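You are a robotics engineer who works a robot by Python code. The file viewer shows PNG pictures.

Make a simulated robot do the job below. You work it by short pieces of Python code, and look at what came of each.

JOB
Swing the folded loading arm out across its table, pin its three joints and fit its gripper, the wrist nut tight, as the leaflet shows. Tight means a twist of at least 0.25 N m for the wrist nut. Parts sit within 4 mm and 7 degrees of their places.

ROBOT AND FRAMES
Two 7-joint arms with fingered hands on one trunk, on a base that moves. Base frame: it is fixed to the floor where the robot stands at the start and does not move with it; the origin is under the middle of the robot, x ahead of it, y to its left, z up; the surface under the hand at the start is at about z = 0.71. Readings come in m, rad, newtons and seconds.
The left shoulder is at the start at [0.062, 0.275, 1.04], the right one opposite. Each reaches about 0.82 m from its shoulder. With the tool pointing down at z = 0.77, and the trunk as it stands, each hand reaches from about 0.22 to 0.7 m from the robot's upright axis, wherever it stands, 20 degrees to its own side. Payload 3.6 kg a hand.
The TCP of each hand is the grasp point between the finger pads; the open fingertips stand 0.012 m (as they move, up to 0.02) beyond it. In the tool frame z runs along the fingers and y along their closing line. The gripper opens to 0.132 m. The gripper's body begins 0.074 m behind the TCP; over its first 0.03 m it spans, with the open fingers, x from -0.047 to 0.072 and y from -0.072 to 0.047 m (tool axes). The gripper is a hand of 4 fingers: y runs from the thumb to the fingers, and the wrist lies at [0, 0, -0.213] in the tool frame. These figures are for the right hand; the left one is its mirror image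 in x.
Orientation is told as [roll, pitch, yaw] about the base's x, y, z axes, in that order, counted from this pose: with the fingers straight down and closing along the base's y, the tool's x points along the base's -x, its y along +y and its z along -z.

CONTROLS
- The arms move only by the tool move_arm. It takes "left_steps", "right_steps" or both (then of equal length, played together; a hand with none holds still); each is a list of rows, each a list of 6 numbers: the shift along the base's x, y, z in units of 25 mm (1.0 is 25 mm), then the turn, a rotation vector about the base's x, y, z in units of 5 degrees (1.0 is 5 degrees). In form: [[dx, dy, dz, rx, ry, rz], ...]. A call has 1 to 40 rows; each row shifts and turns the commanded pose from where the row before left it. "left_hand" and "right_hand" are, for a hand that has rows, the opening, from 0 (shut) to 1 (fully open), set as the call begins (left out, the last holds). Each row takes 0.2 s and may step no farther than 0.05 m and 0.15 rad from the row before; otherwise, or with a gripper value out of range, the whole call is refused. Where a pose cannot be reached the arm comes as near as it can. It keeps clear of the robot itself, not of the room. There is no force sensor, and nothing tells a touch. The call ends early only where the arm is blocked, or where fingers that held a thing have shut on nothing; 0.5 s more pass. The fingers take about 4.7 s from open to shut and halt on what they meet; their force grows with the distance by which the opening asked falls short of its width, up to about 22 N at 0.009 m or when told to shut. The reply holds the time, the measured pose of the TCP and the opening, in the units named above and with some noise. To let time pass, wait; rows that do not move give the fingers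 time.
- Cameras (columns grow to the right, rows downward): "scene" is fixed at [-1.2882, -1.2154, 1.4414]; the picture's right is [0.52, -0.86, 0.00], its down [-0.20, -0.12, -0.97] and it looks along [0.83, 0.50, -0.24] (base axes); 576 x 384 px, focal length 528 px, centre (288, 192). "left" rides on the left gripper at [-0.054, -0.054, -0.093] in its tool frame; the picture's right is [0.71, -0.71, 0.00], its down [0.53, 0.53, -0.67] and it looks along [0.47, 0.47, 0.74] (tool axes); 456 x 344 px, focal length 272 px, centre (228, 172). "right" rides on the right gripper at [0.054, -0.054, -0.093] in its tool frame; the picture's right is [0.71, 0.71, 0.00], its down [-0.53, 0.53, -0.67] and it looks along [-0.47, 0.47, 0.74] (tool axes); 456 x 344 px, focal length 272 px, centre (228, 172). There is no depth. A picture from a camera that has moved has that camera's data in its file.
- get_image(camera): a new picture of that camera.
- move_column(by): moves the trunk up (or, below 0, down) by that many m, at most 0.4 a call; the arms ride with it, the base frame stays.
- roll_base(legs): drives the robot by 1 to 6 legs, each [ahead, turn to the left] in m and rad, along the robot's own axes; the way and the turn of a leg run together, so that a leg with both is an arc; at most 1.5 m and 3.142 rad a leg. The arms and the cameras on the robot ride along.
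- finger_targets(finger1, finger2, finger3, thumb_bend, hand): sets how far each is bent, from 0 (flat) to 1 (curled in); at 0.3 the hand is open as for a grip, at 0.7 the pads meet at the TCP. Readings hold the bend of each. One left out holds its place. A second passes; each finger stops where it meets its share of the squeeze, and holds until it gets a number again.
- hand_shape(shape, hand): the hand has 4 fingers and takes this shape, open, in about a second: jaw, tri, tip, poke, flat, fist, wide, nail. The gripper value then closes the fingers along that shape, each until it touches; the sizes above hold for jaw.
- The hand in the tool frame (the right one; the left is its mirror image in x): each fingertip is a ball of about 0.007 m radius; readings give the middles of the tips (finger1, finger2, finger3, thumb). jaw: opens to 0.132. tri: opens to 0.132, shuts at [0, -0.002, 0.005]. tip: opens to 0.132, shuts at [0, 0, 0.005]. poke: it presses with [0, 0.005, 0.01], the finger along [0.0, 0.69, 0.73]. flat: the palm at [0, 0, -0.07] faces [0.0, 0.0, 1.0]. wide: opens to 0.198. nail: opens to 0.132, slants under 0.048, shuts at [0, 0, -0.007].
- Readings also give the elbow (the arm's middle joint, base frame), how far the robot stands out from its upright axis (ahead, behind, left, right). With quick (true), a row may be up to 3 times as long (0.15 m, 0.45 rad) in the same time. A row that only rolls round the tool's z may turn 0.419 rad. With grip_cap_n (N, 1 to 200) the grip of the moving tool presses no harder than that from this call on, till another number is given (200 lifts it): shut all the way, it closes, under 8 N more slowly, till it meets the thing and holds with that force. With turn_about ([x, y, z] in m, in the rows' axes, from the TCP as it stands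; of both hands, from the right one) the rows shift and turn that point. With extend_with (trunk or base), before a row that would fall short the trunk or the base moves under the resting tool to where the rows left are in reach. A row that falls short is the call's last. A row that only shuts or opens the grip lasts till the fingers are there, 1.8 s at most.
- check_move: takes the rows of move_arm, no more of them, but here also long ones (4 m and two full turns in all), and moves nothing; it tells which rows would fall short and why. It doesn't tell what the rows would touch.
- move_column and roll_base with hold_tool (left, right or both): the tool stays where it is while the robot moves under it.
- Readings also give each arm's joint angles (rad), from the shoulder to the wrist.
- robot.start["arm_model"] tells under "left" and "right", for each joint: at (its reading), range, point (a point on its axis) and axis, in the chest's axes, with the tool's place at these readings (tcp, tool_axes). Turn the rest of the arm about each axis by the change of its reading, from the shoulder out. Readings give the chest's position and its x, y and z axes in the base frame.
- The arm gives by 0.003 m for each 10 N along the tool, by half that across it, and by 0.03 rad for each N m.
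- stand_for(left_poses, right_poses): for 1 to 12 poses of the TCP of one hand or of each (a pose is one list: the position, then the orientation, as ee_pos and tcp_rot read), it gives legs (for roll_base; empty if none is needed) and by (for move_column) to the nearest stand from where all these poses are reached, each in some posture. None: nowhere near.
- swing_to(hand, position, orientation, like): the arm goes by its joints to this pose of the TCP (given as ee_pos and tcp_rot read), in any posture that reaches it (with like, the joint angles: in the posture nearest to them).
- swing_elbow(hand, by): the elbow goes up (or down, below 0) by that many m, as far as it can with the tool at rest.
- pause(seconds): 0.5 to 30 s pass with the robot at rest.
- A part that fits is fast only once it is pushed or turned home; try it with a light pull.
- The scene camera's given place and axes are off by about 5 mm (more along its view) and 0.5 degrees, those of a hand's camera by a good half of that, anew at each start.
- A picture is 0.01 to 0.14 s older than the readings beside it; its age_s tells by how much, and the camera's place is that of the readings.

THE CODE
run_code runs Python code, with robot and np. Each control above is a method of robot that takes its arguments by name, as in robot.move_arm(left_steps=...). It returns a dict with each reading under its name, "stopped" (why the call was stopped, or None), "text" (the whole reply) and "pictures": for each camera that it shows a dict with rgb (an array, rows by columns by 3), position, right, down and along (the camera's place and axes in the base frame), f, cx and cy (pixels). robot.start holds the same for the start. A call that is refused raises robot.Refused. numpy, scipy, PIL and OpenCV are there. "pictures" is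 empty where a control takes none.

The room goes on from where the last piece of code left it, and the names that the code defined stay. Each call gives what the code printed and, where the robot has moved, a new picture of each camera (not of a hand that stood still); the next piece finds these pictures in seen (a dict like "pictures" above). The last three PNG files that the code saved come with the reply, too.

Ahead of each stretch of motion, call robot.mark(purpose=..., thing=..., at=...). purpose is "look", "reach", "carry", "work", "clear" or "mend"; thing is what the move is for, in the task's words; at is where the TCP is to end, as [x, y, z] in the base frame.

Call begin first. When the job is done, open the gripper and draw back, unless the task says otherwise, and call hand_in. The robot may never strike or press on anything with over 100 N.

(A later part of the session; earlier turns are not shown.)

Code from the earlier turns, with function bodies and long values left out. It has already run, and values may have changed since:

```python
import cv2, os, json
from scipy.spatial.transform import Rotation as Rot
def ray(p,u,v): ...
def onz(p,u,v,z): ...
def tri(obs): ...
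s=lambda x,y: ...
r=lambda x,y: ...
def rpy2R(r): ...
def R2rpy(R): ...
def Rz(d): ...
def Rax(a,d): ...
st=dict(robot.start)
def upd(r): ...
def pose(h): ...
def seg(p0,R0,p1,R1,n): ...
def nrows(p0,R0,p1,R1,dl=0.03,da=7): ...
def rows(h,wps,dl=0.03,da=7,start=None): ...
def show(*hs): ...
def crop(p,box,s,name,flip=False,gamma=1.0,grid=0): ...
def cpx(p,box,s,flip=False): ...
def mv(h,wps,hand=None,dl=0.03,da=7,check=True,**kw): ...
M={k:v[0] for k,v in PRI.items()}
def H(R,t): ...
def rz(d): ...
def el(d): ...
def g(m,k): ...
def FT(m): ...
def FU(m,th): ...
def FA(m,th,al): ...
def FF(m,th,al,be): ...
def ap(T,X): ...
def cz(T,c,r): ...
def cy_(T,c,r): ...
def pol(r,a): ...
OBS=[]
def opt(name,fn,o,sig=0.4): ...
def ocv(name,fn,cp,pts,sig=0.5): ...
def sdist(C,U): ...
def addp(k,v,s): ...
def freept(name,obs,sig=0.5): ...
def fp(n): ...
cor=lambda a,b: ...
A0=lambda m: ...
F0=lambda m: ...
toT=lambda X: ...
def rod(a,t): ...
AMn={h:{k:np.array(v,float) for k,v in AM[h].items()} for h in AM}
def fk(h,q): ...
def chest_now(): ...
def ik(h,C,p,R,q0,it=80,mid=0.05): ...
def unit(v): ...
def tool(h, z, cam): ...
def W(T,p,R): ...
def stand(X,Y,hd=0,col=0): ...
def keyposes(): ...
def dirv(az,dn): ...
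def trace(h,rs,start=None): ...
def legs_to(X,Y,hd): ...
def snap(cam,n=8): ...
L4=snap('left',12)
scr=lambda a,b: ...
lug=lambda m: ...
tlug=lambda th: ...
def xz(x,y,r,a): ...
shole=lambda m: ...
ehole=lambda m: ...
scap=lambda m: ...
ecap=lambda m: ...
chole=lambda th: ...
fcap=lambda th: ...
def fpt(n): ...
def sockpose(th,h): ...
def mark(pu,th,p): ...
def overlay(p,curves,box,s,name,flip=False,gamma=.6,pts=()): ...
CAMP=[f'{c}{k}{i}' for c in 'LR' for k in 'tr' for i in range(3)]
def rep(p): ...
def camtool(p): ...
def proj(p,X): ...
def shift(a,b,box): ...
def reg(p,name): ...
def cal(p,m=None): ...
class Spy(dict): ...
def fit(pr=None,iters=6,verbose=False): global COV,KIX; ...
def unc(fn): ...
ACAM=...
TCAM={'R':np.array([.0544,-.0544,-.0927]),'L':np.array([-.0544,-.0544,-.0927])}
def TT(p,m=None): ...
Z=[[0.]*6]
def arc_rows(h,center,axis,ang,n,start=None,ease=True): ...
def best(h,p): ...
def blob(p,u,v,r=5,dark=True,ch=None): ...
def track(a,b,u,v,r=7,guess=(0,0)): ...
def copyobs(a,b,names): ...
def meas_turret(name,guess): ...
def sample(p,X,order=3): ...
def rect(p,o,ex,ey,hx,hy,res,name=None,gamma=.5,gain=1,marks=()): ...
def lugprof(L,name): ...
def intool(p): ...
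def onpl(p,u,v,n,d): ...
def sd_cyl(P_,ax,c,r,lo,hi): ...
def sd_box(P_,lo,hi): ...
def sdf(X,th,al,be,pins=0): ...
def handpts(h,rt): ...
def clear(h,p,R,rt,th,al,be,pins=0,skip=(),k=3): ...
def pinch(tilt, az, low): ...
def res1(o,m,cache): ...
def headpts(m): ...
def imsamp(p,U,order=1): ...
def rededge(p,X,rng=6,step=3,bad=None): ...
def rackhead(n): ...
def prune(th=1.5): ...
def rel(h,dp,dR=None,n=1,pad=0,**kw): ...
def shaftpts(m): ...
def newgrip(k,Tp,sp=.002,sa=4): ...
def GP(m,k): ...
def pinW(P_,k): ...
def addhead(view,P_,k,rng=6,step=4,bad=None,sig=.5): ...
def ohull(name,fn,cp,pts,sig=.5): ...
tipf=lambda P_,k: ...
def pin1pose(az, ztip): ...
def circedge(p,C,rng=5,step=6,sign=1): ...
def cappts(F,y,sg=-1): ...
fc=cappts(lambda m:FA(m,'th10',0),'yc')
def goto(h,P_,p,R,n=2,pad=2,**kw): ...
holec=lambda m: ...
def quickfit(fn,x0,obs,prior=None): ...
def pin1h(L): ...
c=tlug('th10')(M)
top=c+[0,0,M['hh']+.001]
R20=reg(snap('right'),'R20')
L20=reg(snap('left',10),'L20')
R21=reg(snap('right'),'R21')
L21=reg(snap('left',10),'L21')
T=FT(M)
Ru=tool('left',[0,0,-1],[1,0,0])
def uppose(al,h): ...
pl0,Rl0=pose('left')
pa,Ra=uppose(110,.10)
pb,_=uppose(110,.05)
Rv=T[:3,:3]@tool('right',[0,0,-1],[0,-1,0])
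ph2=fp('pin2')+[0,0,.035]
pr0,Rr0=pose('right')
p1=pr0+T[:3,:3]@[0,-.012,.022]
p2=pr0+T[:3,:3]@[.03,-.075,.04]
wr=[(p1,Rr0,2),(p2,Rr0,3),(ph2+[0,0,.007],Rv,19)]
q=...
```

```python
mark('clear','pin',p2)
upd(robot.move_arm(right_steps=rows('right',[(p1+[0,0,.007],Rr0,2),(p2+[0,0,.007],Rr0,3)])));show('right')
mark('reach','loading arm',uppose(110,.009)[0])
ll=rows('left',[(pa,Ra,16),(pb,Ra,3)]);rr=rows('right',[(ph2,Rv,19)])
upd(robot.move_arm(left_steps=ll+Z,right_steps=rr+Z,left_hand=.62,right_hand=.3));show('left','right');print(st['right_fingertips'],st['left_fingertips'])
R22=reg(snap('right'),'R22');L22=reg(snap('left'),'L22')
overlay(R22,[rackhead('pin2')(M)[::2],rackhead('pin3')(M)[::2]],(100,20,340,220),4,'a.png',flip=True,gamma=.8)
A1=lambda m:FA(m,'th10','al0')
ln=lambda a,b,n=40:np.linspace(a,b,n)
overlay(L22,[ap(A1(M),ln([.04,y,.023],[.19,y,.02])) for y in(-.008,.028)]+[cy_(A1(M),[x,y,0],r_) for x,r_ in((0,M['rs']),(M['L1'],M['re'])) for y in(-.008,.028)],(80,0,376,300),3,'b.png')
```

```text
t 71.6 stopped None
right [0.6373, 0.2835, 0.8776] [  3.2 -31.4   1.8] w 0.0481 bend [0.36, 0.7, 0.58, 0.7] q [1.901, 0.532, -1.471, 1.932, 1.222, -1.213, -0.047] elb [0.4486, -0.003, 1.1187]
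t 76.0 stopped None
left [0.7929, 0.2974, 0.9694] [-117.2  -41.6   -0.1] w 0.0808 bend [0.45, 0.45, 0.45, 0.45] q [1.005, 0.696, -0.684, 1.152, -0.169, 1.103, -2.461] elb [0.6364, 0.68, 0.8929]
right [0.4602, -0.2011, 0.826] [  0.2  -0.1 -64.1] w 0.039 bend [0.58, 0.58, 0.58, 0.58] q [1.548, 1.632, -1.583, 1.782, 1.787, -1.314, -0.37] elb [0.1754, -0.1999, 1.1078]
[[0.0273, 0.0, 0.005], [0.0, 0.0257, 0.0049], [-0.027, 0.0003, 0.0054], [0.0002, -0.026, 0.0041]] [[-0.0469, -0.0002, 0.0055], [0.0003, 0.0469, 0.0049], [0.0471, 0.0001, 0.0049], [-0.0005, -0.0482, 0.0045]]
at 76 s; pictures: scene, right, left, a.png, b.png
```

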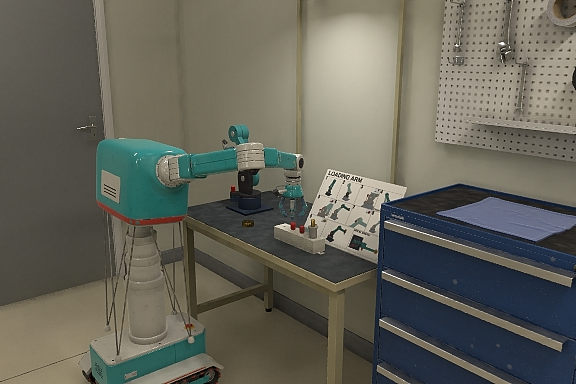

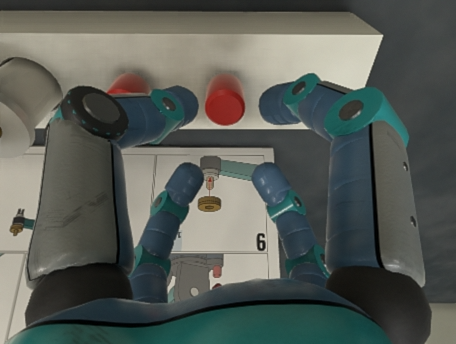

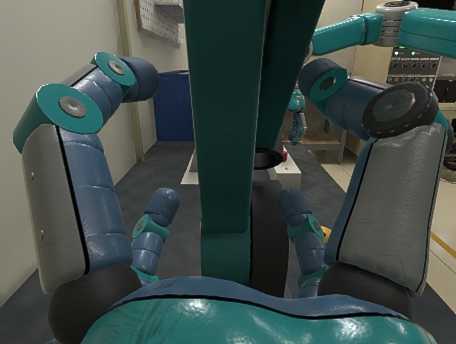

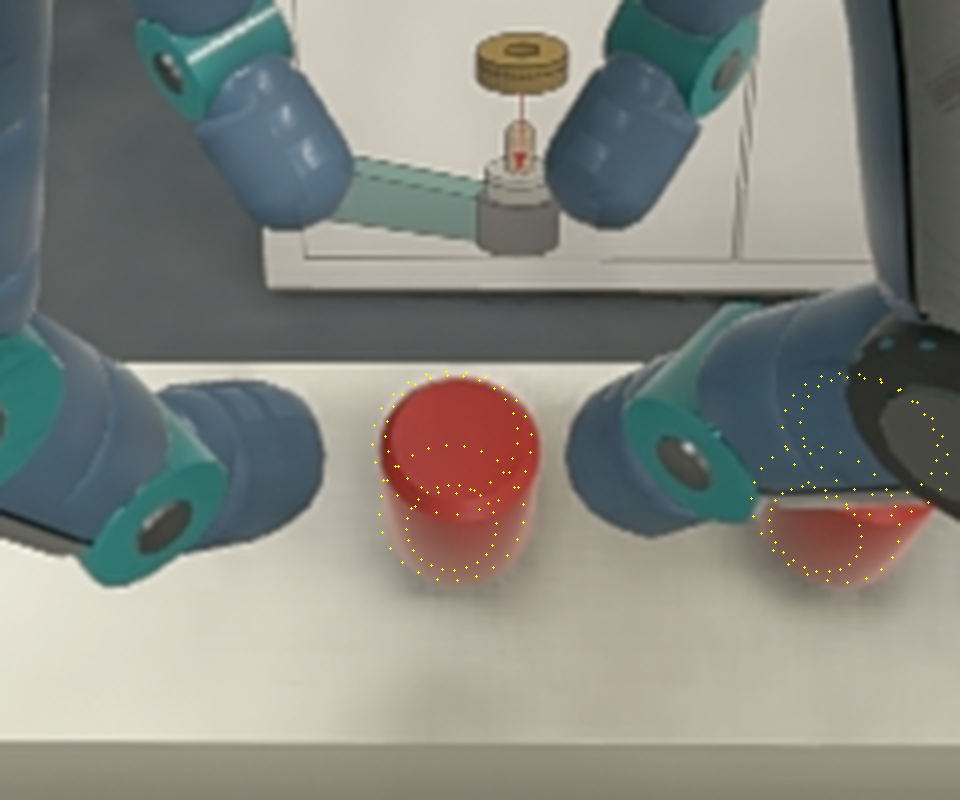

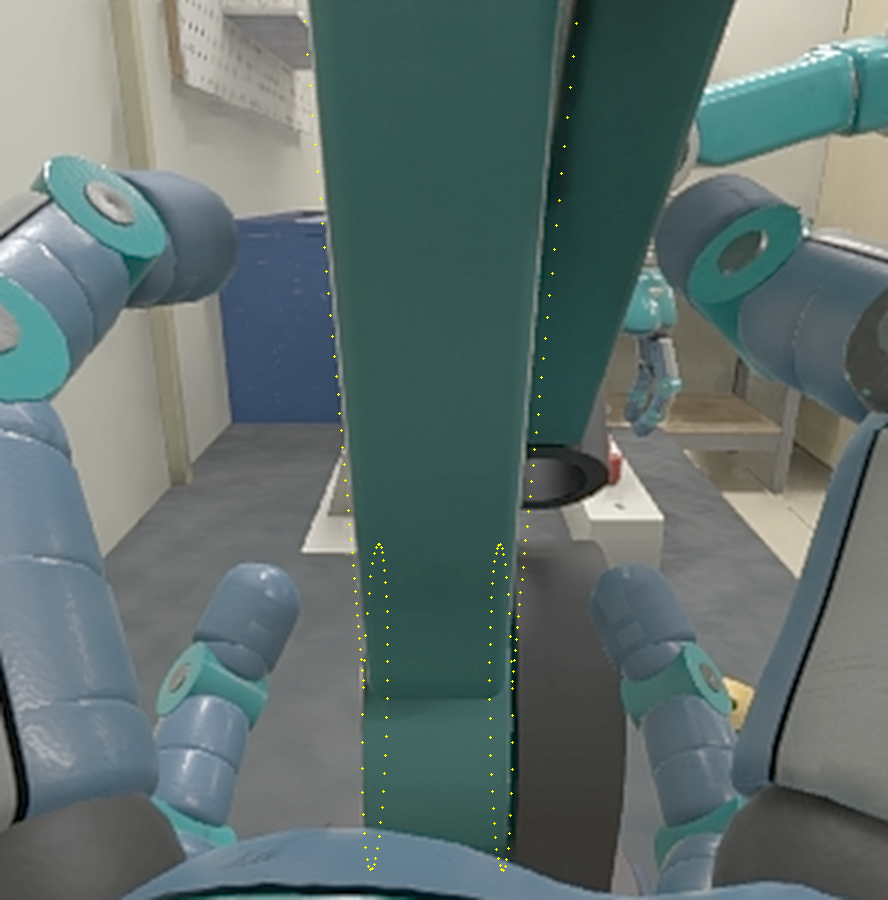

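```python
U=rededge(R22,rackhead('pin2')(M),rng=7,step=4,bad=lambda u:u[1]<97);OBS.append(('pin2','h',rackhead('pin2'),R22,U,.8));print(len(U))
r22=cpx(R22,(100,20,340,220),4,True)
ohull('pin2',rackhead('pin2'),r22,[(392,540),(462,587),(530,540)],1.)
l22=cpx(L22,(80,0,376,300),3)
ocv('shub2',lambda m:cy_(A1(m),[0,m['y2'],0],m['rs']),l22,[(363,730),(364,800)]);ocv('shub1',lambda m:cy_(A1(m),[0,m['y1'],0],m['rs']),l22,[(511,730),(509,800)])
fit(pr=CAMP,iters=4);rep(R22);rep(L22)
print(unc(lambda m:ap(np.linalg.inv(TT(R22,m)),fpt('pin2')(m))))
Tr,Tl=TT(R22),TT(L22)
pg2=fp('pin2')-[0,0,.0055]
rr=rows('right',[(pg2+[0,0,.025],Rv,2),(pg2,Rv,4)],start=(Tr[:3,3],Tr[:3,:3]));ll=rows('left',[(*uppose(110,.009),6)],start=(Tl[:3,3],Tl[:3,:3]))
mark('reach','pin',pg2)
upd(robot.move_arm(left_steps=ll,right_steps=rr));show('left','right')
R23=reg(snap('right'),'R23')
upd(robot.move_arm(left_steps=Z,right_steps=Z,left_hand=0.,right_hand=0.,grip_cap_n=200));upd(robot.pause(seconds=.5));show('left','right');print(st['right_fingertips'],st['left_fingertips'])
R24=reg(snap('right'),'R24');L24=reg(snap('left'),'L24')
overlay(R23,[rackhead('pin2')(M)[::2]],(150,70,310,210),5,'a.png',flip=True,gamma=.8)
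overlay(R24,[rackhead('pin2')(M)[::2]],(150,70,310,210),5,'b.png',flip=True,gamma=.8)
```

```text
21
Lt0 0.0002±0.0008; Lt1 0.0004±0.0007; Lt2 -0.0033±0.0008; Lr0 0.0358±0.0808; Lr1 0.2079±0.0744; Lr2 -0.2589±0.0654; Rt0 0.0003±0.0005; Rt1 0.0047±0.0005; Rt2 0.0003±0.0006; Rr0 0.0050±0.0563; Rr1 0.0379±0.0666; Rr2 -0.0397±0.0612
pin2 0.21 | pin2 0.43
shub2 0.41 | shub1 0.55
(array([-0.0001, -0.0016,  0.0337]), array([0.0005, 0.0004, 0.0008]))
t 77.5 stopped None
left [0.7827, 0.2631, 0.9847] [-117.7  -41.7    0.2] w 0.0808 bend [0.45, 0.45, 0.45, 0.45] q [1.047, 0.641, -0.691, 1.166, -0.192, 1.026, -2.454] elb [0.6412, 0.657, 0.8998]
right [0.4578, -0.2028, 0.786] [ -0.4  -0.1 -64.6] w 0.039 bend [0.58, 0.58, 0.58, 0.58] q [1.513, 1.597, -1.66, 1.777, 1.751, -1.213, -0.349] elb [0.1849, -0.197, 1.1002]
t 80.1 stopped None
left [0.7825, 0.2629, 0.9848] [-117.7  -41.7    0.2] w 0.047 bend [0.57, 0.57, 0.57, 0.56] q [1.047, 0.641, -0.691, 1.166, -0.192, 1.026, -2.454] elb [0.6412, 0.657, 0.8998]
right [0.4577, -0.2025, 0.7862] [ -0.4  -0.2 -64.6] w 0.0142 bend [0.67, 0.64, 0.64, 0.66] q [1.513, 1.597, -1.658, 1.778, 1.749, -1.213, -0.347] elb [0.1849, -0.197, 1.1002]
[[0.0132, -0.0001, 0.0054], [-0.0006, 0.0151, 0.0056], [-0.0163, -0.0001, 0.0059], [-0.0001, -0.0125, 0.0051]] [[-0.0296, 0.0, 0.0046], [-0.0001, 0.0289, 0.0049], [0.029, 0.0001, 0.0038], [0.0007, -0.028, 0.0053]]
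at 80 s; pictures: scene, right, left, a.png, b.png
```

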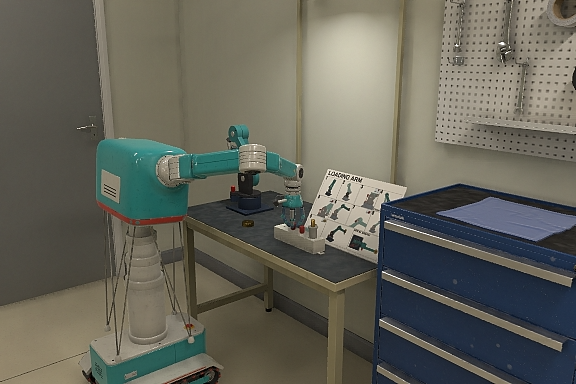

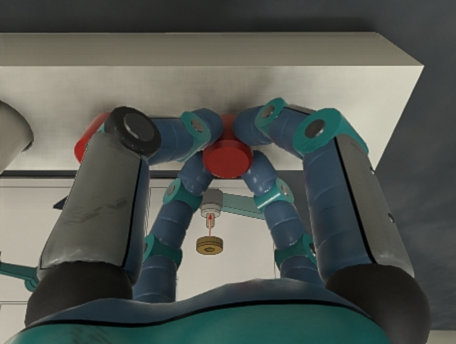

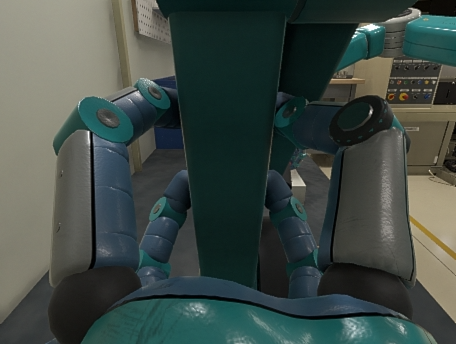

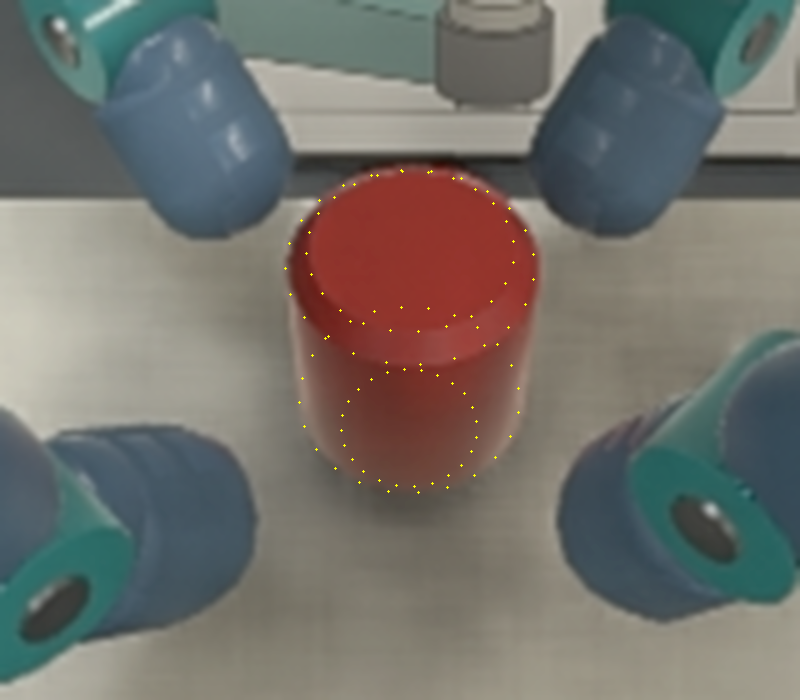

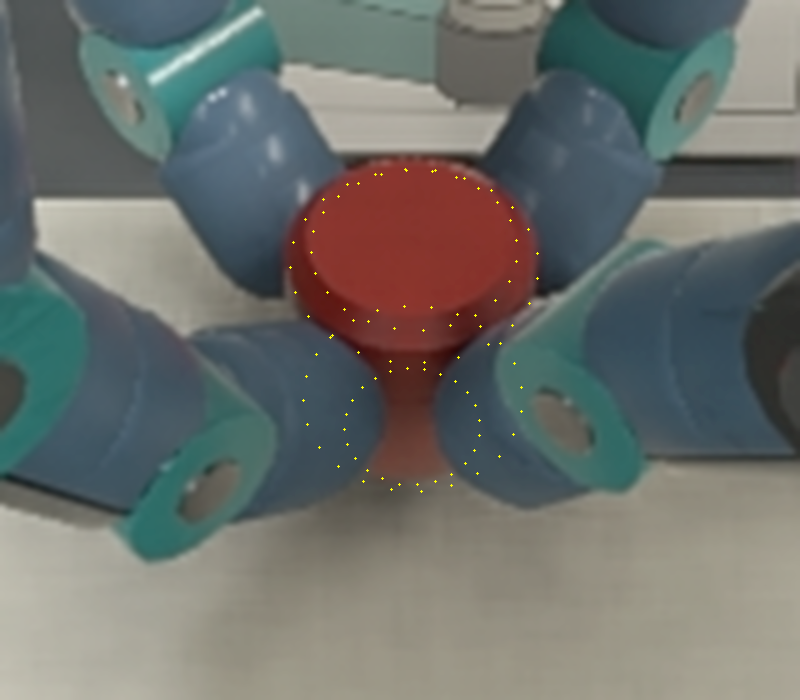

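```python
U=rededge(R23,rackhead('pin2')(M),rng=6,step=4,bad=lambda u:u[1]<148);OBS.append(('pin2','h',rackhead('pin2'),R23,U,.8))
mark('carry','pin',pose('right')[0]+[0,0,.085])
rel('right',[0,0,.085],n=9);print(st['right_fingertips'])
R25=reg(snap('right'),'R25')
U10=FU(M,'th10');shc=ap(U10,[0,0,M['zs']]);yax=U10[:3,1]
rs,pe=arc_rows('left',shc,yax,50,18,start=best('left',L24))
c=robot.check_move(left_steps=rs)['text'];assert c.startswith('every'),c
mark('work','loading arm',pe)
upd(robot.move_arm(left_steps=rs));show('left');print(st['left_fingertips'],pe)
L26=reg(snap('left'),'L26');S26=snap('scene',10)
crop(R25,(178,60,278,190),7,'a.png',flip=True,gamma=.8)
def armcurves(th,al,be):
    A=FA(M,th,al);F=FF(M,th,al,be)
    return [cy_(A,[M['L1'],M['y0'],0],M['re']),cy_(A,[0,M['yc'],0],M['rs']),cz(F,[M['L2'],M['yk'],M['hk']],M['rk']),cz(F,[M['L2'],M['yk'],M['hb2']],M['rb'])]
overlay(S26,armcurves(0,60,-95),(215,115,315,225),8,'b.png')
```

```text
t 82.4 stopped None
right [0.4585, -0.2023, 0.8717] [ -0.4  -0.2 -64.6] w 0.0142 bend [0.67, 0.64, 0.64, 0.66] q [1.632, 1.656, -1.552, 1.77, 1.827, -1.435, -0.372] elb [0.17, -0.1937, 1.1185]
[[0.0128, -0.0001, 0.0038], [-0.0006, 0.0151, 0.0056], [-0.0163, -0.0001, 0.0059], [0.0006, -0.0128, 0.0052]]
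t 86.5 stopped None
left [0.7492, 0.1671, 0.9864] [-51.4 -38.1 -45.6] w 0.0488 bend [0.57, 0.57, 0.57, 0.55] q [1.693, 0.688, -1.299, 1.148, -0.616, 0.908, -1.813] elb [0.6705, 0.5934, 1.0721]
[[-0.0289, 0.0, 0.0039], [0.0001, 0.0291, 0.004], [0.029, 0.0001, 0.0038], [0.0005, -0.0288, 0.0044]] [0.7472 0.1616 0.9839]
at 87 s; pictures: scene, right, left, a.png, b.png
```

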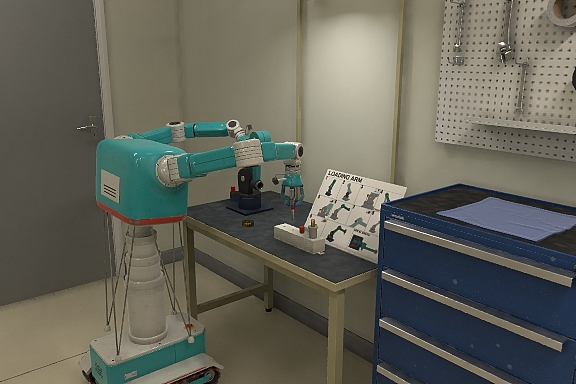

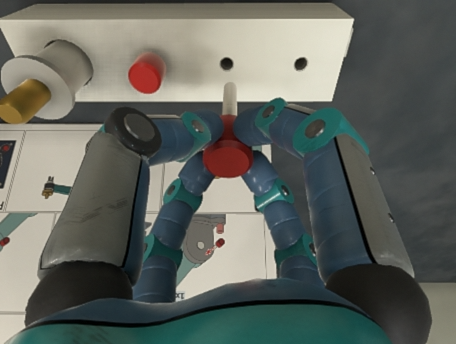

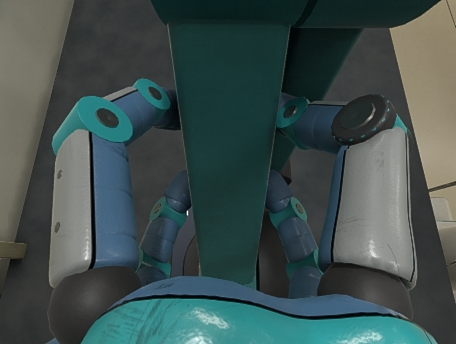

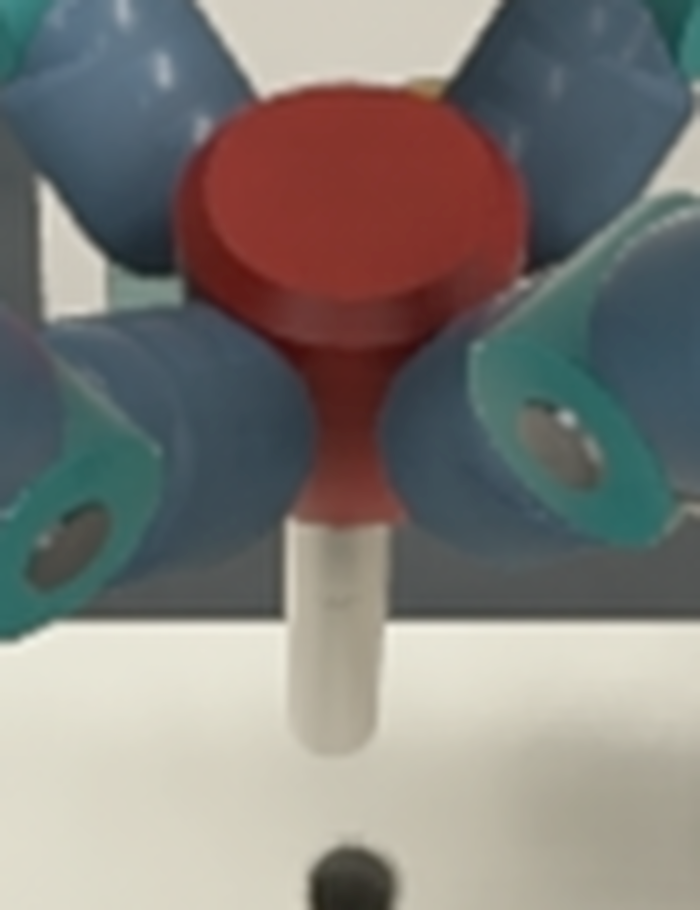

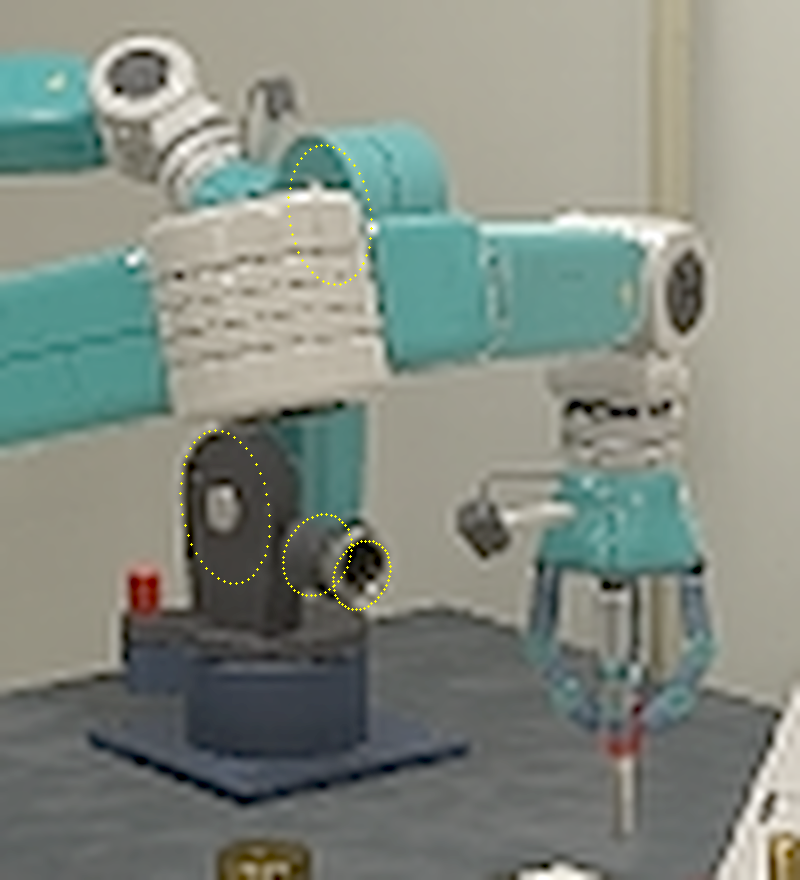

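```python
newgrip('g2',np.linalg.inv(TT(R23))@H(np.eye(3),fp('pin2')),sp=.0012,sa=4)
r25=cpx(R25,(178,60,278,190),7,True)
def axial_obs(P_,k,cp,head,face,shaft):
    ohull('headm',lambda m:ap(pinW(P_,k)(m),headpts(m)),cp,head,.7)
    ocv('face',lambda m:cz(pinW(P_,k)(m),[0,0,0],m['rface']),cp,face,.7)
    ohull('shaft',lambda m:ap(pinW(P_,k)(m),shaftpts(m)),cp,shaft,.4)
addp('rface',.0085,.0005)
axial_obs(R25,'g2',r25,[(174,228),(190,165),(235,112),(290,89),(350,82),(420,95),(475,123),(515,170),(529,230),(345,527)],[(205,190),(225,245),(275,287),(350,301),(430,283),(480,243),(498,195)],[(285,545),(287,630),(290,710),(303,745),(332,756),(362,746),(377,715),(384,630),(389,545)])
r23=cpx(R23,(150,70,310,210),5,True)
ocv('face',lambda m:cz(H(np.eye(3),fpt('pin2')(m)),[0,0,0],m['rface']),r23,[(310,247),(325,290),(360,319),(413,332),(470,319),(505,290),(520,247)],.7)
ohull('pin2',rackhead('pin2'),r23,[(293,340),(298,410),(340,472),(413,493),(490,470),(530,405),(536,340)],.7)
fit(pr=['rh','hh','ch','rface','lsh','tch','tcr']+CAMP,iters=6);rep(R25);rep(R23)
print('top',unc(lambda m:GP(m,'g2')[:3,3]),'tip',unc(lambda m:ap(GP(m,'g2'),[0,0,-m['hh']-m['lsh']])),'dir',unc(lambda m:np.degrees(-GP(m,'g2')[:3,2])))
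print('before closing',ap(np.linalg.inv(TT(R23)),fp('pin2')),ap(np.linalg.inv(TT(R23)),fp('pin2')-[0,0,M['hh']+M['lsh']]))
```

```text
rh 0.0107±0.0001; hh 0.0281±0.0003; ch 0.0017±0.0002; rface 0.0089±0.0001; lsh 0.0465±0.0006; tch 0.0038±0.0007; tcr 0.0022±0.0005; Lt0 0.0002±0.0008; Lt1 0.0004±0.0007; Lt2 -0.0032±0.0008; Lr0 0.0415±0.0806; Lr1 0.2106±0.0739; Lr2 -0.2583±0.0648; Rt0 0.0003±0.0004; Rt1 0.0046±0.0005; Rt2 0.0004±0.0005; Rr0 0.0061±0.0546; Rr1 0.0383±0.0651; Rr2 -0.0410±0.0599
headm 0.46 | face 0.23 | shaft 0.29
pin2 1.15 | face 0.22 | pin2 0.82
top (array([-0.0011,  0.0014, -0.0063]), array([0.0005, 0.0005, 0.0007])) tip (array([0.0008, 0.0019, 0.0684]), array([0.0005, 0.0004, 0.0009])) dir (array([ 1.4517,  0.3905, 57.2761]), array([0.2648, 0.2549, 0.0057]))
before closing [ 0.     -0.0001 -0.007 ] [0.0002 0.0001 0.0676]
at 87 s; pictures: none, as the robot has not moved
```

```python
T=FT(M);Lp=M['hh']+M['lsh']
def align(R,a,b):
    a,b=unit(a),unit(b);v=np.cross(a,b);s_=np.linalg.norm(v);return (Rot.from_rotvec(v/s_*np.arctan2(s_,a@b)).as_matrix() if s_>1e-9 else np.eye(3))@R
def axpose(k,hole,axis,cam,gap):
    G=GP(M,k);R=tool('right',axis,FT(M)[:3,:3]@cam);R=align(R,R@-G[:3,2],axis)
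    return hole-axis*gap-R@ap(G,[0,0,-M['hh']-M['lsh']]),R
def simcam(c,p,R):
    A=R@ACAM[c];return cal(dict(cam=c,position=p+R@TCAM[c],right=A[:,0],down=A[:,1],along=A[:,2],f=272.4,cx=228.,cy=172.))
yax=FU(M,'th10')[:3,1];h2=chole('th10')(M)
for cam in([-1,0,-1.1],[-1,0,-1.6],[-1,0,-.7]):
  for gap in(.05,.03,.005):
    p,R=axpose('g2',h2,yax,np.array(cam,float),gap);q=simcam('R',p,R)
    print(cam,gap,'hole',proj(q,h2).round(),'cap',proj(q,fcap('th10')(M)).round(),'elbow',[proj(q,ap(FA(M,0,a),[M['L1'],-.04,0])).round() for a in(64,55)],'sock',proj(q,ap(FF(M,0,55,-100),[M['L2'],-.04,0])).round())
CAM2=np.array([-1,0,-1.1]);p,R=axpose('g2',h2,yax,CAM2,.045)
p0,R0_=pose('right');pm=ap(T,[.2,-.175,.885]);Rm=Rot.from_rotvec(.5*Rot.from_matrix(R@R0_.T).as_rotvec()).as_matrix()@R0_
w2=[(pm,Rm),(p,R)]
print(robot.check_move(right_steps=rows('right',w2+[(*axpose('g2',h2,yax,CAM2,-.055),1)]))['text'])
tr=trace('right',rows('right',w2));print(min(clear('right',a,b,[.016]*4,0,62,-93,pins=1,k=1)[0] for a,b in tr))
tips=np.array([a+b@[0,0,.069] for a,b in tr]);print({k:round(v.min(),3) for k,v in sdf(tips,0,62,-93,1).items()})
print(clear('right',*axpose('g2',h2,yax,CAM2,-.0465),[.016]*4,0,55,-100,pins=1))
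q=st['right_joint angles']
for a,b in tr[::3]+[tr[-1]]:
    q,e,mg,elb=ik('right',chest_now(),a,b,q,it=30);print(q,round(e,4),toT(elb),toT(a-.213*b[:,2]))
```

```text
[-1, 0, -1.1] 0.05 hole [232.  57.] cap [190.  65.] elbow [array([253., 230.]), array([227., 233.])] sock [ 99. 111.]
[-1, 0, -1.1] 0.03 hole [231.  67.] cap [187.  76.] elbow [array([254., 243.]), array([227., 246.])] sock [ 90. 124.]
[-1, 0, -1.1] 0.005 hole [231.  82.] cap [182.  92.] elbow [array([255., 262.]), array([226., 265.])] sock [ 76. 142.]
[-1, 0, -1.6] 0.05 hole [232.  57.] cap [189.  57.] elbow [array([223., 230.]), array([196., 230.])] sock [83. 88.]
[-1, 0, -1.6] 0.03 hole [231.  67.] cap [185.  68.] elbow [array([222., 244.]), array([195., 244.])] sock [ 72. 100.]
[-1, 0, -1.6] 0.005 hole [231.  82.] cap [180.  83.] elbow [array([222., 262.]), array([192., 262.])] sock [ 56. 117.]
[-1, 0, -0.7] 0.05 hole [232.  57.] cap [193.  74.] elbow [array([291., 225.]), array([265., 231.])] sock [121. 135.]
[-1, 0, -0.7] 0.03 hole [231.  67.] cap [190.  85.] elbow [array([294., 239.]), array([266., 245.])] sock [114. 148.]
[-1, 0, -0.7] 0.005 hole [231.  82.] cap [186. 101.] elbow [array([297., 258.]), array([268., 263.])] sock [104. 167.]
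right hand would fall short: row 8, 9, 10, 11, 12, 13, 14, 15, 16, 17, 18, 19 (row 8: joint 4, 6 at its end (1 is at the shoulder); short by 0.01 m and 0.035 rad; another posture of the arm reaches the last pose; with extend_with the robot looks for a place from which the rows are in reach)
right fingertips at the last pose, as now bent (base frame): [[0.725, 0.269, 0.884], [0.721, 0.257, 0.901], [0.716, 0.241, 0.886], [0.721, 0.256, 0.873]]
(85.3, 'pin1', 'thd')
{'table': np.float64(0.093), 'plate': np.float64(0.135), 'col': np.float64(0.083), 'lug': np.float64(0.092), 'cheek': np.float64(0.044), 'cap': np.float64(0.043), 'upper': np.float64(0.072), 'elbow': np.float64(0.174), 'ecap': np.float64(0.199), 'fore': np.float64(0.061), 'sock': np.float64(0.05), 'rack': np.float64(0.048), 'stud': np.float64(0.128), 'pin1': np.float64(0.066), 'rp3': np.float64(0.077)}
[(7.1, 'cap', 'f3d'), (8.8, 'cheek', 'f1d'), (25.5, 'pin1', 'thm')]
[ 1.5714  1.6826 -1.4615  1.8894  1.7998 -1.3671 -0.2409] 0.0 [ 0.583  -0.4242  1.1162] [ 0.4685 -0.1602  1.0858]
[ 1.529   1.709  -1.3593  2.2287  1.6219 -1.1542  0.2153] 0.0 [ 0.5854 -0.4325  1.1165] [ 0.3945 -0.2183  1.0798]
[ 1.4688  1.572  -1.2443  2.5008  1.2329 -1.1434  0.821 ] 0.0 [ 0.5753 -0.3937  1.1021] [ 0.3149 -0.2738  1.0622]
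[ 1.5464  1.2163 -1.3328  2.5133  0.8048 -1.4514  1.4095] 0.0646 [ 0.5176 -0.3006  1.081 ] [ 0.2294 -0.3238  1.0346]
[ 1.948   0.6715 -1.8217  2.5133  0.5278 -1.7219  2.0999] 0.0149 [ 0.3491 -0.2238  1.1365] [ 0.1387 -0.3524  0.9844]
[ 2.177   0.1508 -1.9808  2.2252  0.664  -1.8757  2.5566] 0.0 [ 0.1772 -0.2477  1.1529] [ 0.0389 -0.3644  0.9269]
[ 2.2301 -0.113  -2.0158  1.9193  0.7645 -1.9318  2.6584] 0.0 [ 0.105  -0.2816  1.1293] [-0.032  -0.3621  0.8872]
at 87 s; pictures: scene
```

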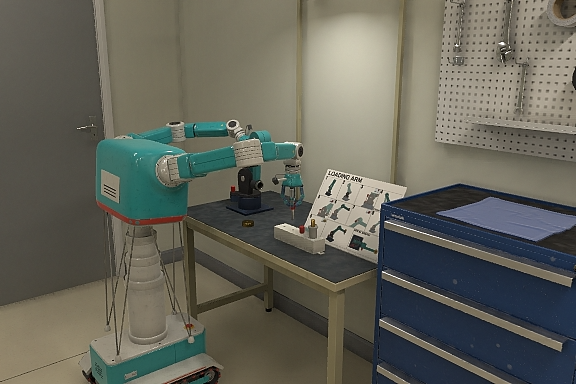

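```python
def slerp(Ra,Rb,t): return Rot.from_rotvec(t*Rot.from_matrix(Rb@Ra.T).as_rotvec()).as_matrix()@Ra
CAM2=np.array([-1,0,-1.25])
for gap in(.04,.025):
  p,R=axpose('g2',h2,yax,CAM2,gap)
  for fr,X_ in((.22,.2),(.3,.13)):
    pm=ap(T,[X_,-.15,.88]);w2=[(pm,slerp(R0_,R,fr)),(p,R)]
    rs=rows('right',w2+[(*axpose('g2',h2,yax,CAM2,-.055),1)])
    print(gap,fr,len(rs),robot.check_move(right_steps=rs)['text'].split('\n')[0])
    tr=trace('right',rows('right',w2));print(min(clear('right',a,b,[.016]*4,0,62,-93,pins=1,k=1)[0] for a,b in tr),min((round(v.min(),3),k) for k,v in sdf(np.array([a+b@[0,0,.069] for a,b in tr]),0,62,-93,1).items()))
```

```text
0.04 0.22 22 right hand would fall short: row 20, 21 (row 20: the arm would meet the robot's body; short by 0.004 m and 0.017 rad; another posture of the arm reaches the last pose; with extend_with the robot looks for a place from which the rows are in reach)
(81.6, 'pin1', 'thd') (np.float64(0.036), 'cap')
0.04 0.3 24 right hand would fall short: row 22, 23 (row 22: the arm would meet the robot's body; short by 0.004 m and 0.035 rad; another posture of the arm reaches the last pose; with extend_with the robot looks for a place from which the rows are in reach)
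(81.6, 'pin1', 'thd') (np.float64(0.036), 'cap')
0.025 0.22 22 right hand would fall short: row 21 (row 21: the arm would meet the robot's body; short by 0.017 m and 0.105 rad; another posture of the arm reaches the last pose; with extend_with the robot looks for a place from which the rows are in reach)
(69.8, 'pin1', 'thd') (np.float64(0.022), 'cap')
0.025 0.3 24 right hand would fall short: row 23 (row 23: the arm would meet the robot's body; short by 0.013 m and 0.087 rad; another posture of the arm reaches the last pose; with extend_with the robot looks for a place from which the rows are in reach)
(69.8, 'pin1', 'thd') (np.float64(0.023), 'cap')
at 87 s; pictures: scene
```

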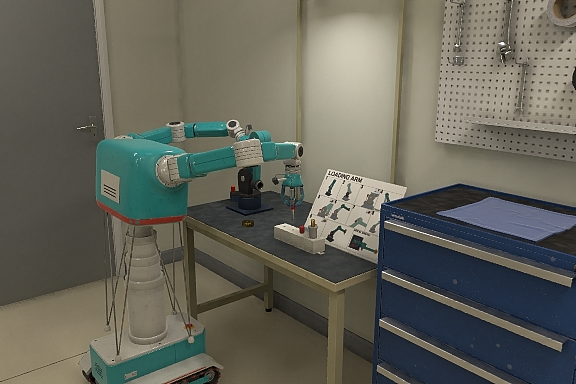

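```python
def family(h,C,p,R,q0,n=14,stp=.2):
    out=[];q,e,mg,elb=ik(h,C,p,R,q0);lo,hi=AMn[h]['range'].T
    for sg in(1,-1):
        qq=q.copy();prev=None
        for i in range(n):
            pp,RR,pts,axs=fk(h,qq);J=np.vstack([np.cross(axs,pp-pts).T,axs.T]);nv=np.linalg.svd(J)[2][-1]
            nv=nv*(sg*np.sign(nv[2]) if prev is None else np.sign(nv@prev));prev=nv
            qq,e,mg,elb=ik(h,C,p,R,qq+stp*nv,it=8,mid=0)
            if e>1e-3:break
            out.append((qq.copy(),toT(elb)))
    return sorted(out,key=lambda a:a[1][2])
for back in(0,.05):
  for gap in(.025,-.05):
    C=chest_now();C[:3,3]-=T[:3,1]*back;print('back',back,'gap',gap)
    for qq,e in family('right',C,*axpose('g2',h2,yax,CAM2,gap),[2.2,-.1,-2,1.9,.76,-1.9,2.6])[::3]:print(qq,e)
print(toT(chest_now()[:3,3]))
```

```text
back 0 gap 0.025
[ 2.0939 -0.0318 -1.9767  1.8854  0.5963 -1.9736  2.4469] [ 0.135  -0.2541  1.1064]
[ 2.4974 -0.2509 -2.1744  1.8716  0.978  -1.6312  2.7909] [ 0.0601 -0.3418  1.1613]
back 0 gap -0.05
[ 0.5071 -0.3035 -0.7438  1.6897 -1.1427 -1.0987  0.7898] [ 0.1776 -0.4141  0.7523]
[ 0.6858 -0.1446 -0.8757  1.6985 -0.9938 -1.315   0.9157] [ 0.2132 -0.3613  0.7659]
[ 0.9651  0.0411 -1.102   1.7093 -0.7419 -1.591   1.1484] [ 0.2478 -0.2893  0.8172]
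[ 1.2519  0.1498 -1.3474  1.7162 -0.4498 -1.7838  1.4315] [ 0.2558 -0.2382  0.8911]
[ 1.6283  0.1736 -1.6759  1.7178 -0.0149 -1.8833  1.8603] [ 0.2296 -0.2116  0.9973]
[ 1.9034  0.1071 -1.9144  1.7134  0.318  -1.8346  2.1876] [ 0.1879 -0.2228  1.0696]
[ 2.1748 -0.0314 -2.1421  1.705   0.6304 -1.6805  2.4892] [ 0.1316 -0.2616  1.1255]
[ 2.6084 -0.4014 -2.464   1.6843  1.061  -1.2355  2.8765] [ 0.0318 -0.3755  1.1479]
back 0.05 gap 0.025
[ 0.6295 -0.1556 -0.9182  1.7647 -1.0349 -1.3465  0.8836] [ 0.2124 -0.4266  0.7569]
[ 0.9227  0.025  -1.1247  1.7755 -0.7888 -1.6387  1.1078] [ 0.246  -0.3495  0.8066]
[ 1.2168  0.1315 -1.3515  1.7823 -0.4972 -1.848   1.3882] [ 0.2534 -0.2942  0.8801]
[ 1.502   0.1635 -1.5789  1.7844 -0.1686 -1.9545  1.7103] [ 0.2377 -0.2666  0.96  ]
[ 1.778   0.1288 -1.7989  1.7821  0.1748 -1.9533  2.0476] [ 0.2039 -0.2658  1.0363]
[ 2.146  -0.0199 -2.0795  1.7728  0.6103 -1.783   2.4691] [ 0.1356 -0.3075  1.1203]
[ 2.4257 -0.2101 -2.269   1.7615  0.8911 -1.5379  2.7294] [ 0.0743 -0.3711  1.1545]
back 0.05 gap -0.05
[ 0.5922 -0.3565 -0.5766  1.5353 -1.1452 -0.9644  0.8049] [ 0.1621 -0.4459  0.7686]
[ 0.8162 -0.1082 -0.8224  1.5476 -0.9053 -1.2624  1.004 ] [ 0.2168 -0.3776  0.7894]
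[ 1.07    0.0748 -1.0906  1.5581 -0.6393 -1.5003  1.2498] [ 0.2497 -0.3172  0.8444]
[ 1.4344  0.1907 -1.4692  1.5655 -0.2404 -1.6854  1.637 ] [ 0.2514 -0.2683  0.9446]
[ 1.7095  0.1788 -1.7538  1.5647  0.0784 -1.7108  1.9504] [ 0.2242 -0.2608  1.021 ]
[ 1.9756  0.0851 -2.0305  1.5587  0.3951 -1.6357  2.2588] [ 0.1773 -0.2791  1.0862]
[ 2.2249 -0.0867 -2.2935  1.5487  0.692  -1.4639  2.5394] [ 0.117  -0.3224  1.1287]
[ 0.018  -0.5531  1.016 ]
at 87 s; pictures: none, as the robot has not moved
```

```python
mask=np.zeros((344,456),np.uint8)
for poly in([(100,128),(118,104),(150,116),(200,106),(220,112),(221,80),(239,80),(240,108),(275,96),(345,106),(372,150),(415,265),(432,344),(25,344),(36,260),(88,140)],):cv2.fillPoly(mask,[np.array(poly)],1)
cv2.fillPoly(mask,[np.array([(212,184),(244,182),(268,228),(277,275),(236,281),(205,290),(176,290),(186,240)])],0)
def vis(q,X):
    u,v=proj(q,X);return (int(u),int(v),'ok' if 4<u<452 and 4<v<340 and not mask[int(v)-4:int(v)+5,int(u)-4:int(u)+5].any() else 'X')
p,R=axpose('g2',h2,yax,CAM2,.04)
pm=ap(T,[.2,-.15,.88]);Rm=slerp(R0_,R,.22)
for dx,dz,yaw,pit in((.03,0,0,0),(.04,0,8,0),(.04,.0,12,8),(.05,0.01,15,10),(.06,0,20,15)):
    Rn=Rz(yaw)@Rax(T[:3,0],pit)@R;pn=p+T[:3,:3]@[dx,0,dz];q=simcam('R',pn,Rn)
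    print((dx,dz,yaw,pit),vis(q,h2),vis(q,fcap('th10')(M)),[vis(q,ap(FA(M,0,a),[M['L1'],-.04,0])) for a in(64,55)],robot.check_move(right_steps=rows('right',[(pm,Rm),(pn,Rn)]))['text'].split('\n')[0][:130])
```

```text
(0.03, 0, 0, 0) (265, 34, 'ok') (219, 40, 'ok') [(262, 228, 'ok'), (234, 230, 'ok')] right hand would fall short: row 21 (row 21: the arm would meet the robot's body; short by 0.018 m and 0.122 rad; another posture 
(0.04, 0, 8, 0) (258, 37, 'ok') (213, 44, 'ok') [(260, 238, 'ok'), (232, 243, 'ok')] every row is in reach
(0.04, 0.0, 12, 8) (236, 25, 'ok') (191, 35, 'ok') [(249, 222, 'ok'), (222, 230, 'ok')] every row is in reach
(0.05, 0.01, 15, 10) (227, 2, 'X') (180, 13, 'ok') [(246, 214, 'ok'), (218, 224, 'ok')] every row is in reach
(0.06, 0, 20, 15) (225, 0, 'X') (181, 13, 'ok') [(248, 207, 'ok'), (222, 219, 'ok')] right hand would fall short: row 15, 16, 17, 18, 19, 20, 21, 22, 23 (row 15: joint 4 at its end (1 is at the shoulder); short by 0
at 87 s; pictures: scene
```

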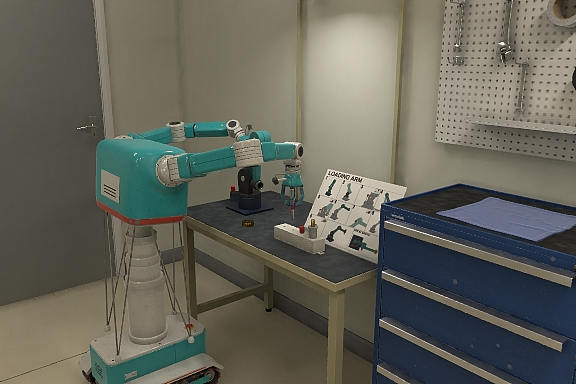

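```python
Rn=Rz(12)@Rax(T[:3,0],4)@R;pn=p+T[:3,:3]@[.038,0,-.003]
mark('carry','pin',pn)
mv('right',[(pm,Rm),(pn,Rn)]);upd(robot.pause(seconds=.5))
R27=reg(snap('right',12),'R27')
crop(R27,(165,5,285,100),9,'a.png',flip=True,gamma=.5)
crop(R27,(175,175,315,295),8,'b.png',flip=True,gamma=.7)
```

```text
t 92.0 stopped None
right [0.6154, 0.2547, 0.8825] [ 93.9  -6.3 -98.8] w 0.0142 bend [0.67, 0.65, 0.65, 0.66] q [1.442, 0.319, -1.714, 2.162, -0.41, -2.007, 1.691] elb [0.457, 0.0137, 0.9489]
at 92 s; pictures: scene, right, a.png, b.png
```

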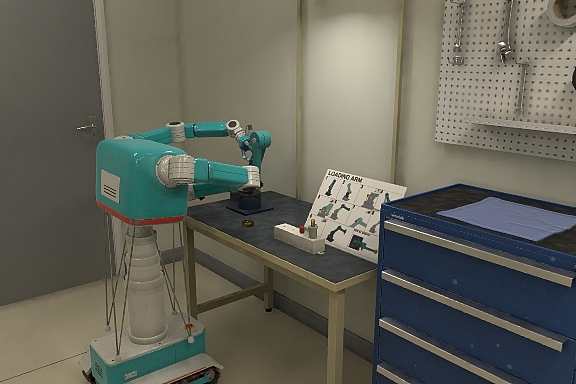

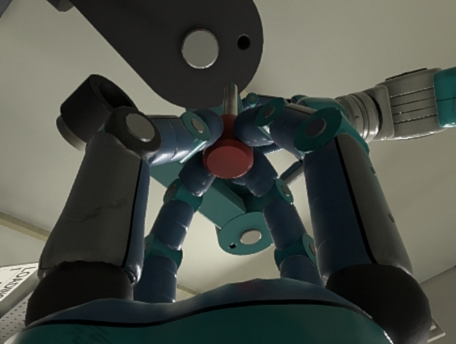

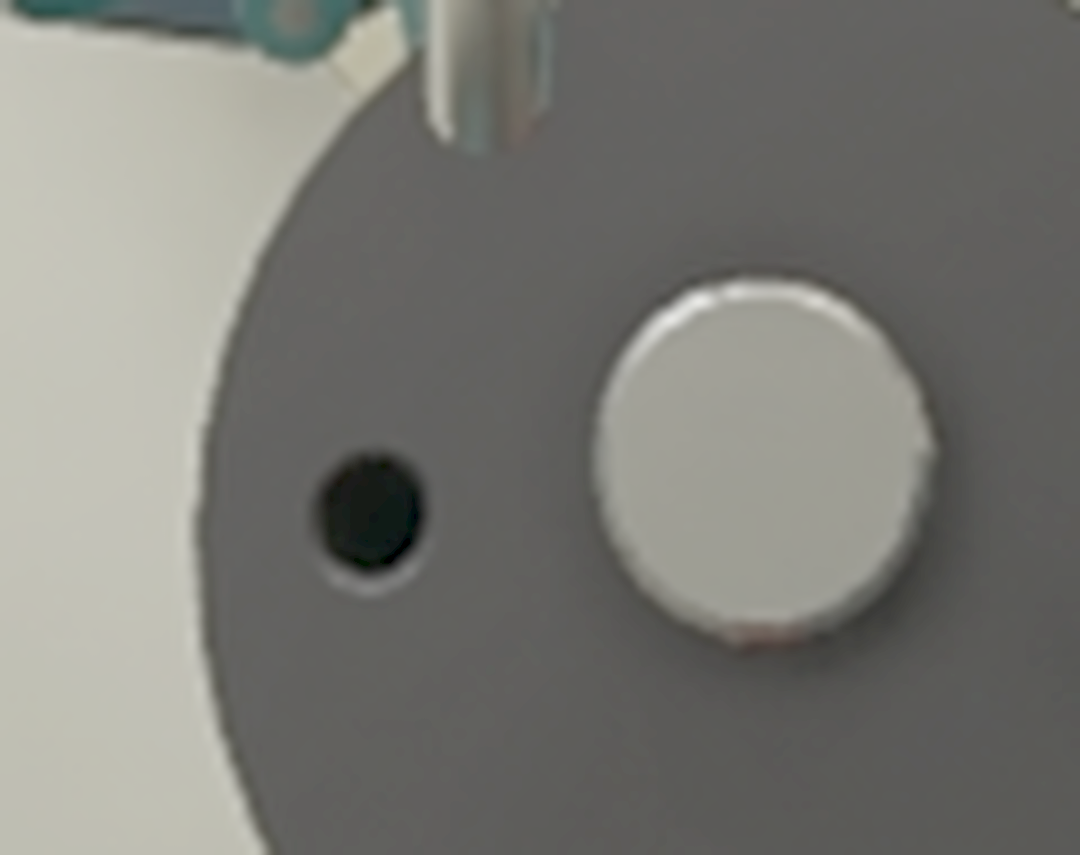

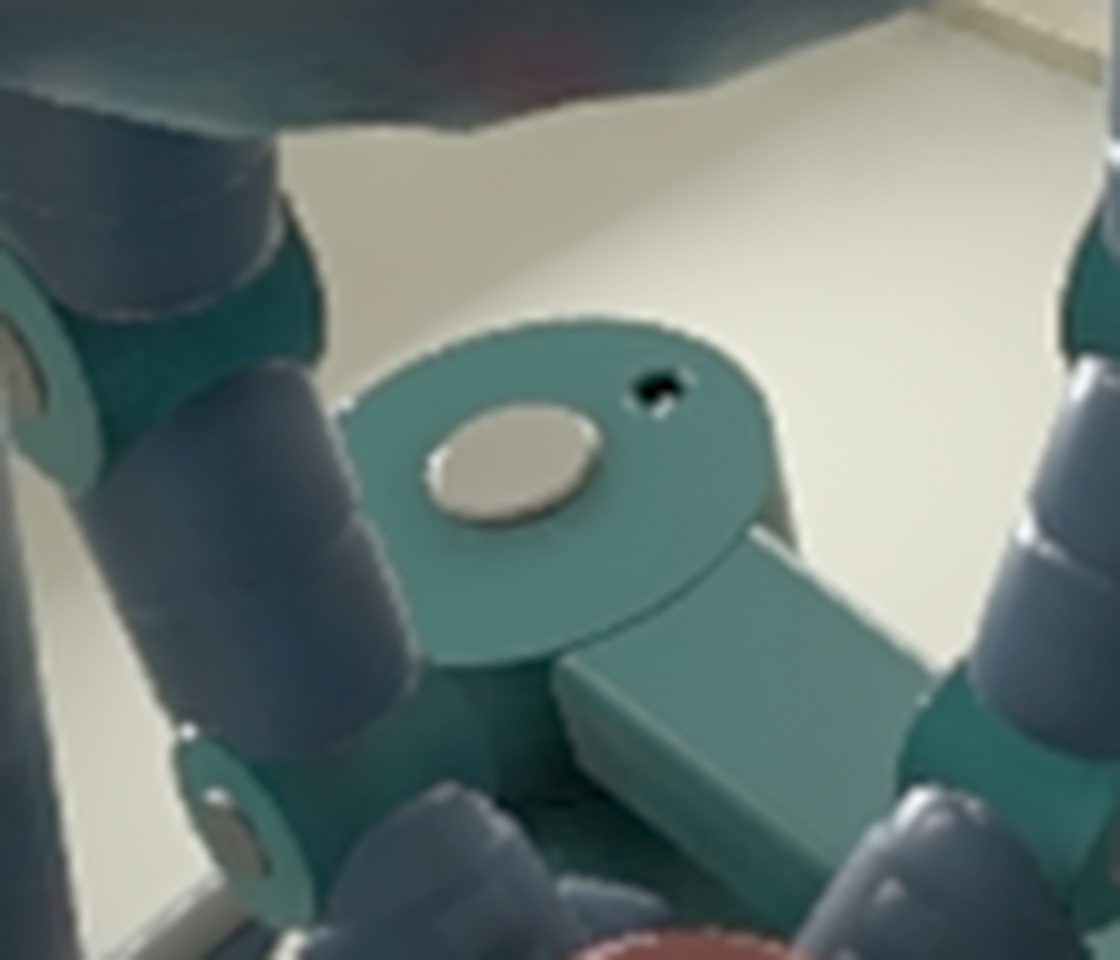

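```python
a27=cpx(R27,(165,5,285,100),9,True);b27=cpx(R27,(175,175,315,295),8,True)
addp('al27',63,5);addp('be27',-92,5);addp('rck',.046,.002)
opt('chole',chole('th10'),a27(370,516.5),.3)
ohull('fcap',fc,a27,[(760,278),(680,296),(622,355),(594,440),(604,535),(665,620),(760,654),(850,620),(912,545),(937,450),(905,360),(840,297)],.5)
ckc=lambda m:cy_(FA(m,'th10',0),[0,m['yc'],0],m['rck'])
ocv('cheek',ckc,a27,[(400,68),(330,147),(262,262),(215,390),(198,530),(215,700),(262,840)],.5)
U=circedge(R27,ckc(M)[0:40],rng=4,step=5,sign=-1);OBS.append(('cheek','c',ckc,R27,U[(U[:,0]<178)],.5))
ecf=lambda al:(lambda m:ap(FA(m,'th10',al),[m['L1'],m['y0']-m['cap']+.0007,0]))
fhole=lambda al,be:(lambda m:ap(FF(m,'th10',al,be),[0,m['y0'],m['her']]))
opt('ecapf',ecf('al27'),b27(513,463),.4);opt('fhole',fhole('al27','be27'),b27(660,391),.4)
ocv('ehub0',lambda m:cy_(FA(m,'th10','al27'),[m['L1'],m['y0'],0],m['re']),b27,[(400,372),(490,332),(590,317),(690,335),(755,385),(777,460),(720,565),(640,622),(520,662),(450,666)])
fit(pr=['al0','al27','be27','alf','hsa','hsr','hea','her','rck','yc','y0','L1','th10','zs'],iters=8);rep(R27)
print(unc(lambda m:np.array([m['alf']+m['hsa'],m['al27']-m['alf'],m['be27']-m['al27']])))
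for o in OBS:
    if o[0] in('shole','chole','ehole'):print(o[0],o[3].get('id'),np.round(res1(o,M,{}),2))
```

```text
al0 109.7880±0.1394; al27 63.0401±0.1147; be27 -91.5596±1.6381; alf 56.8701±0.9727; hsa 89.0665±0.9185; hsr 0.0321±0.0002; hea 34.8419±1.2464; her 0.0274±0.0005; rck 0.0466±0.0002; yc -0.0355±0.0003; y0 -0.0371±0.0005; L1 0.2203±0.0004; th10 0.0509±0.1865; zs 0.8693±0.0003
chole [-0.08 -0.19] | fcap 0.54 | cheek 0.44 | cheek 1.1 | ecapf [-0.28 -0.31] | fhole [-0.02  0.02] | ehub0 0.24
(array([ 145.9365,    6.1701, -154.5997]), array([0.3636, 0.9768, 1.6593]))
shole L1 [-0.06 -0.04]
ehole L1 [-0.03 -0.01]
ehole None [ 0.07 -0.01]
chole L4 [ 0.34 -0.75]
shole R4 [-0.12  0.08]
ehole R4 [-0.01  0.12]
shole R3 [-0.18 -0.36]
ehole R3 [ 0.28 -0.48]
chole L7 [ 0.17 -0.05]
chole R27 [-0.08 -0.19]
at 92 s; pictures: none, as the robot has not moved
```

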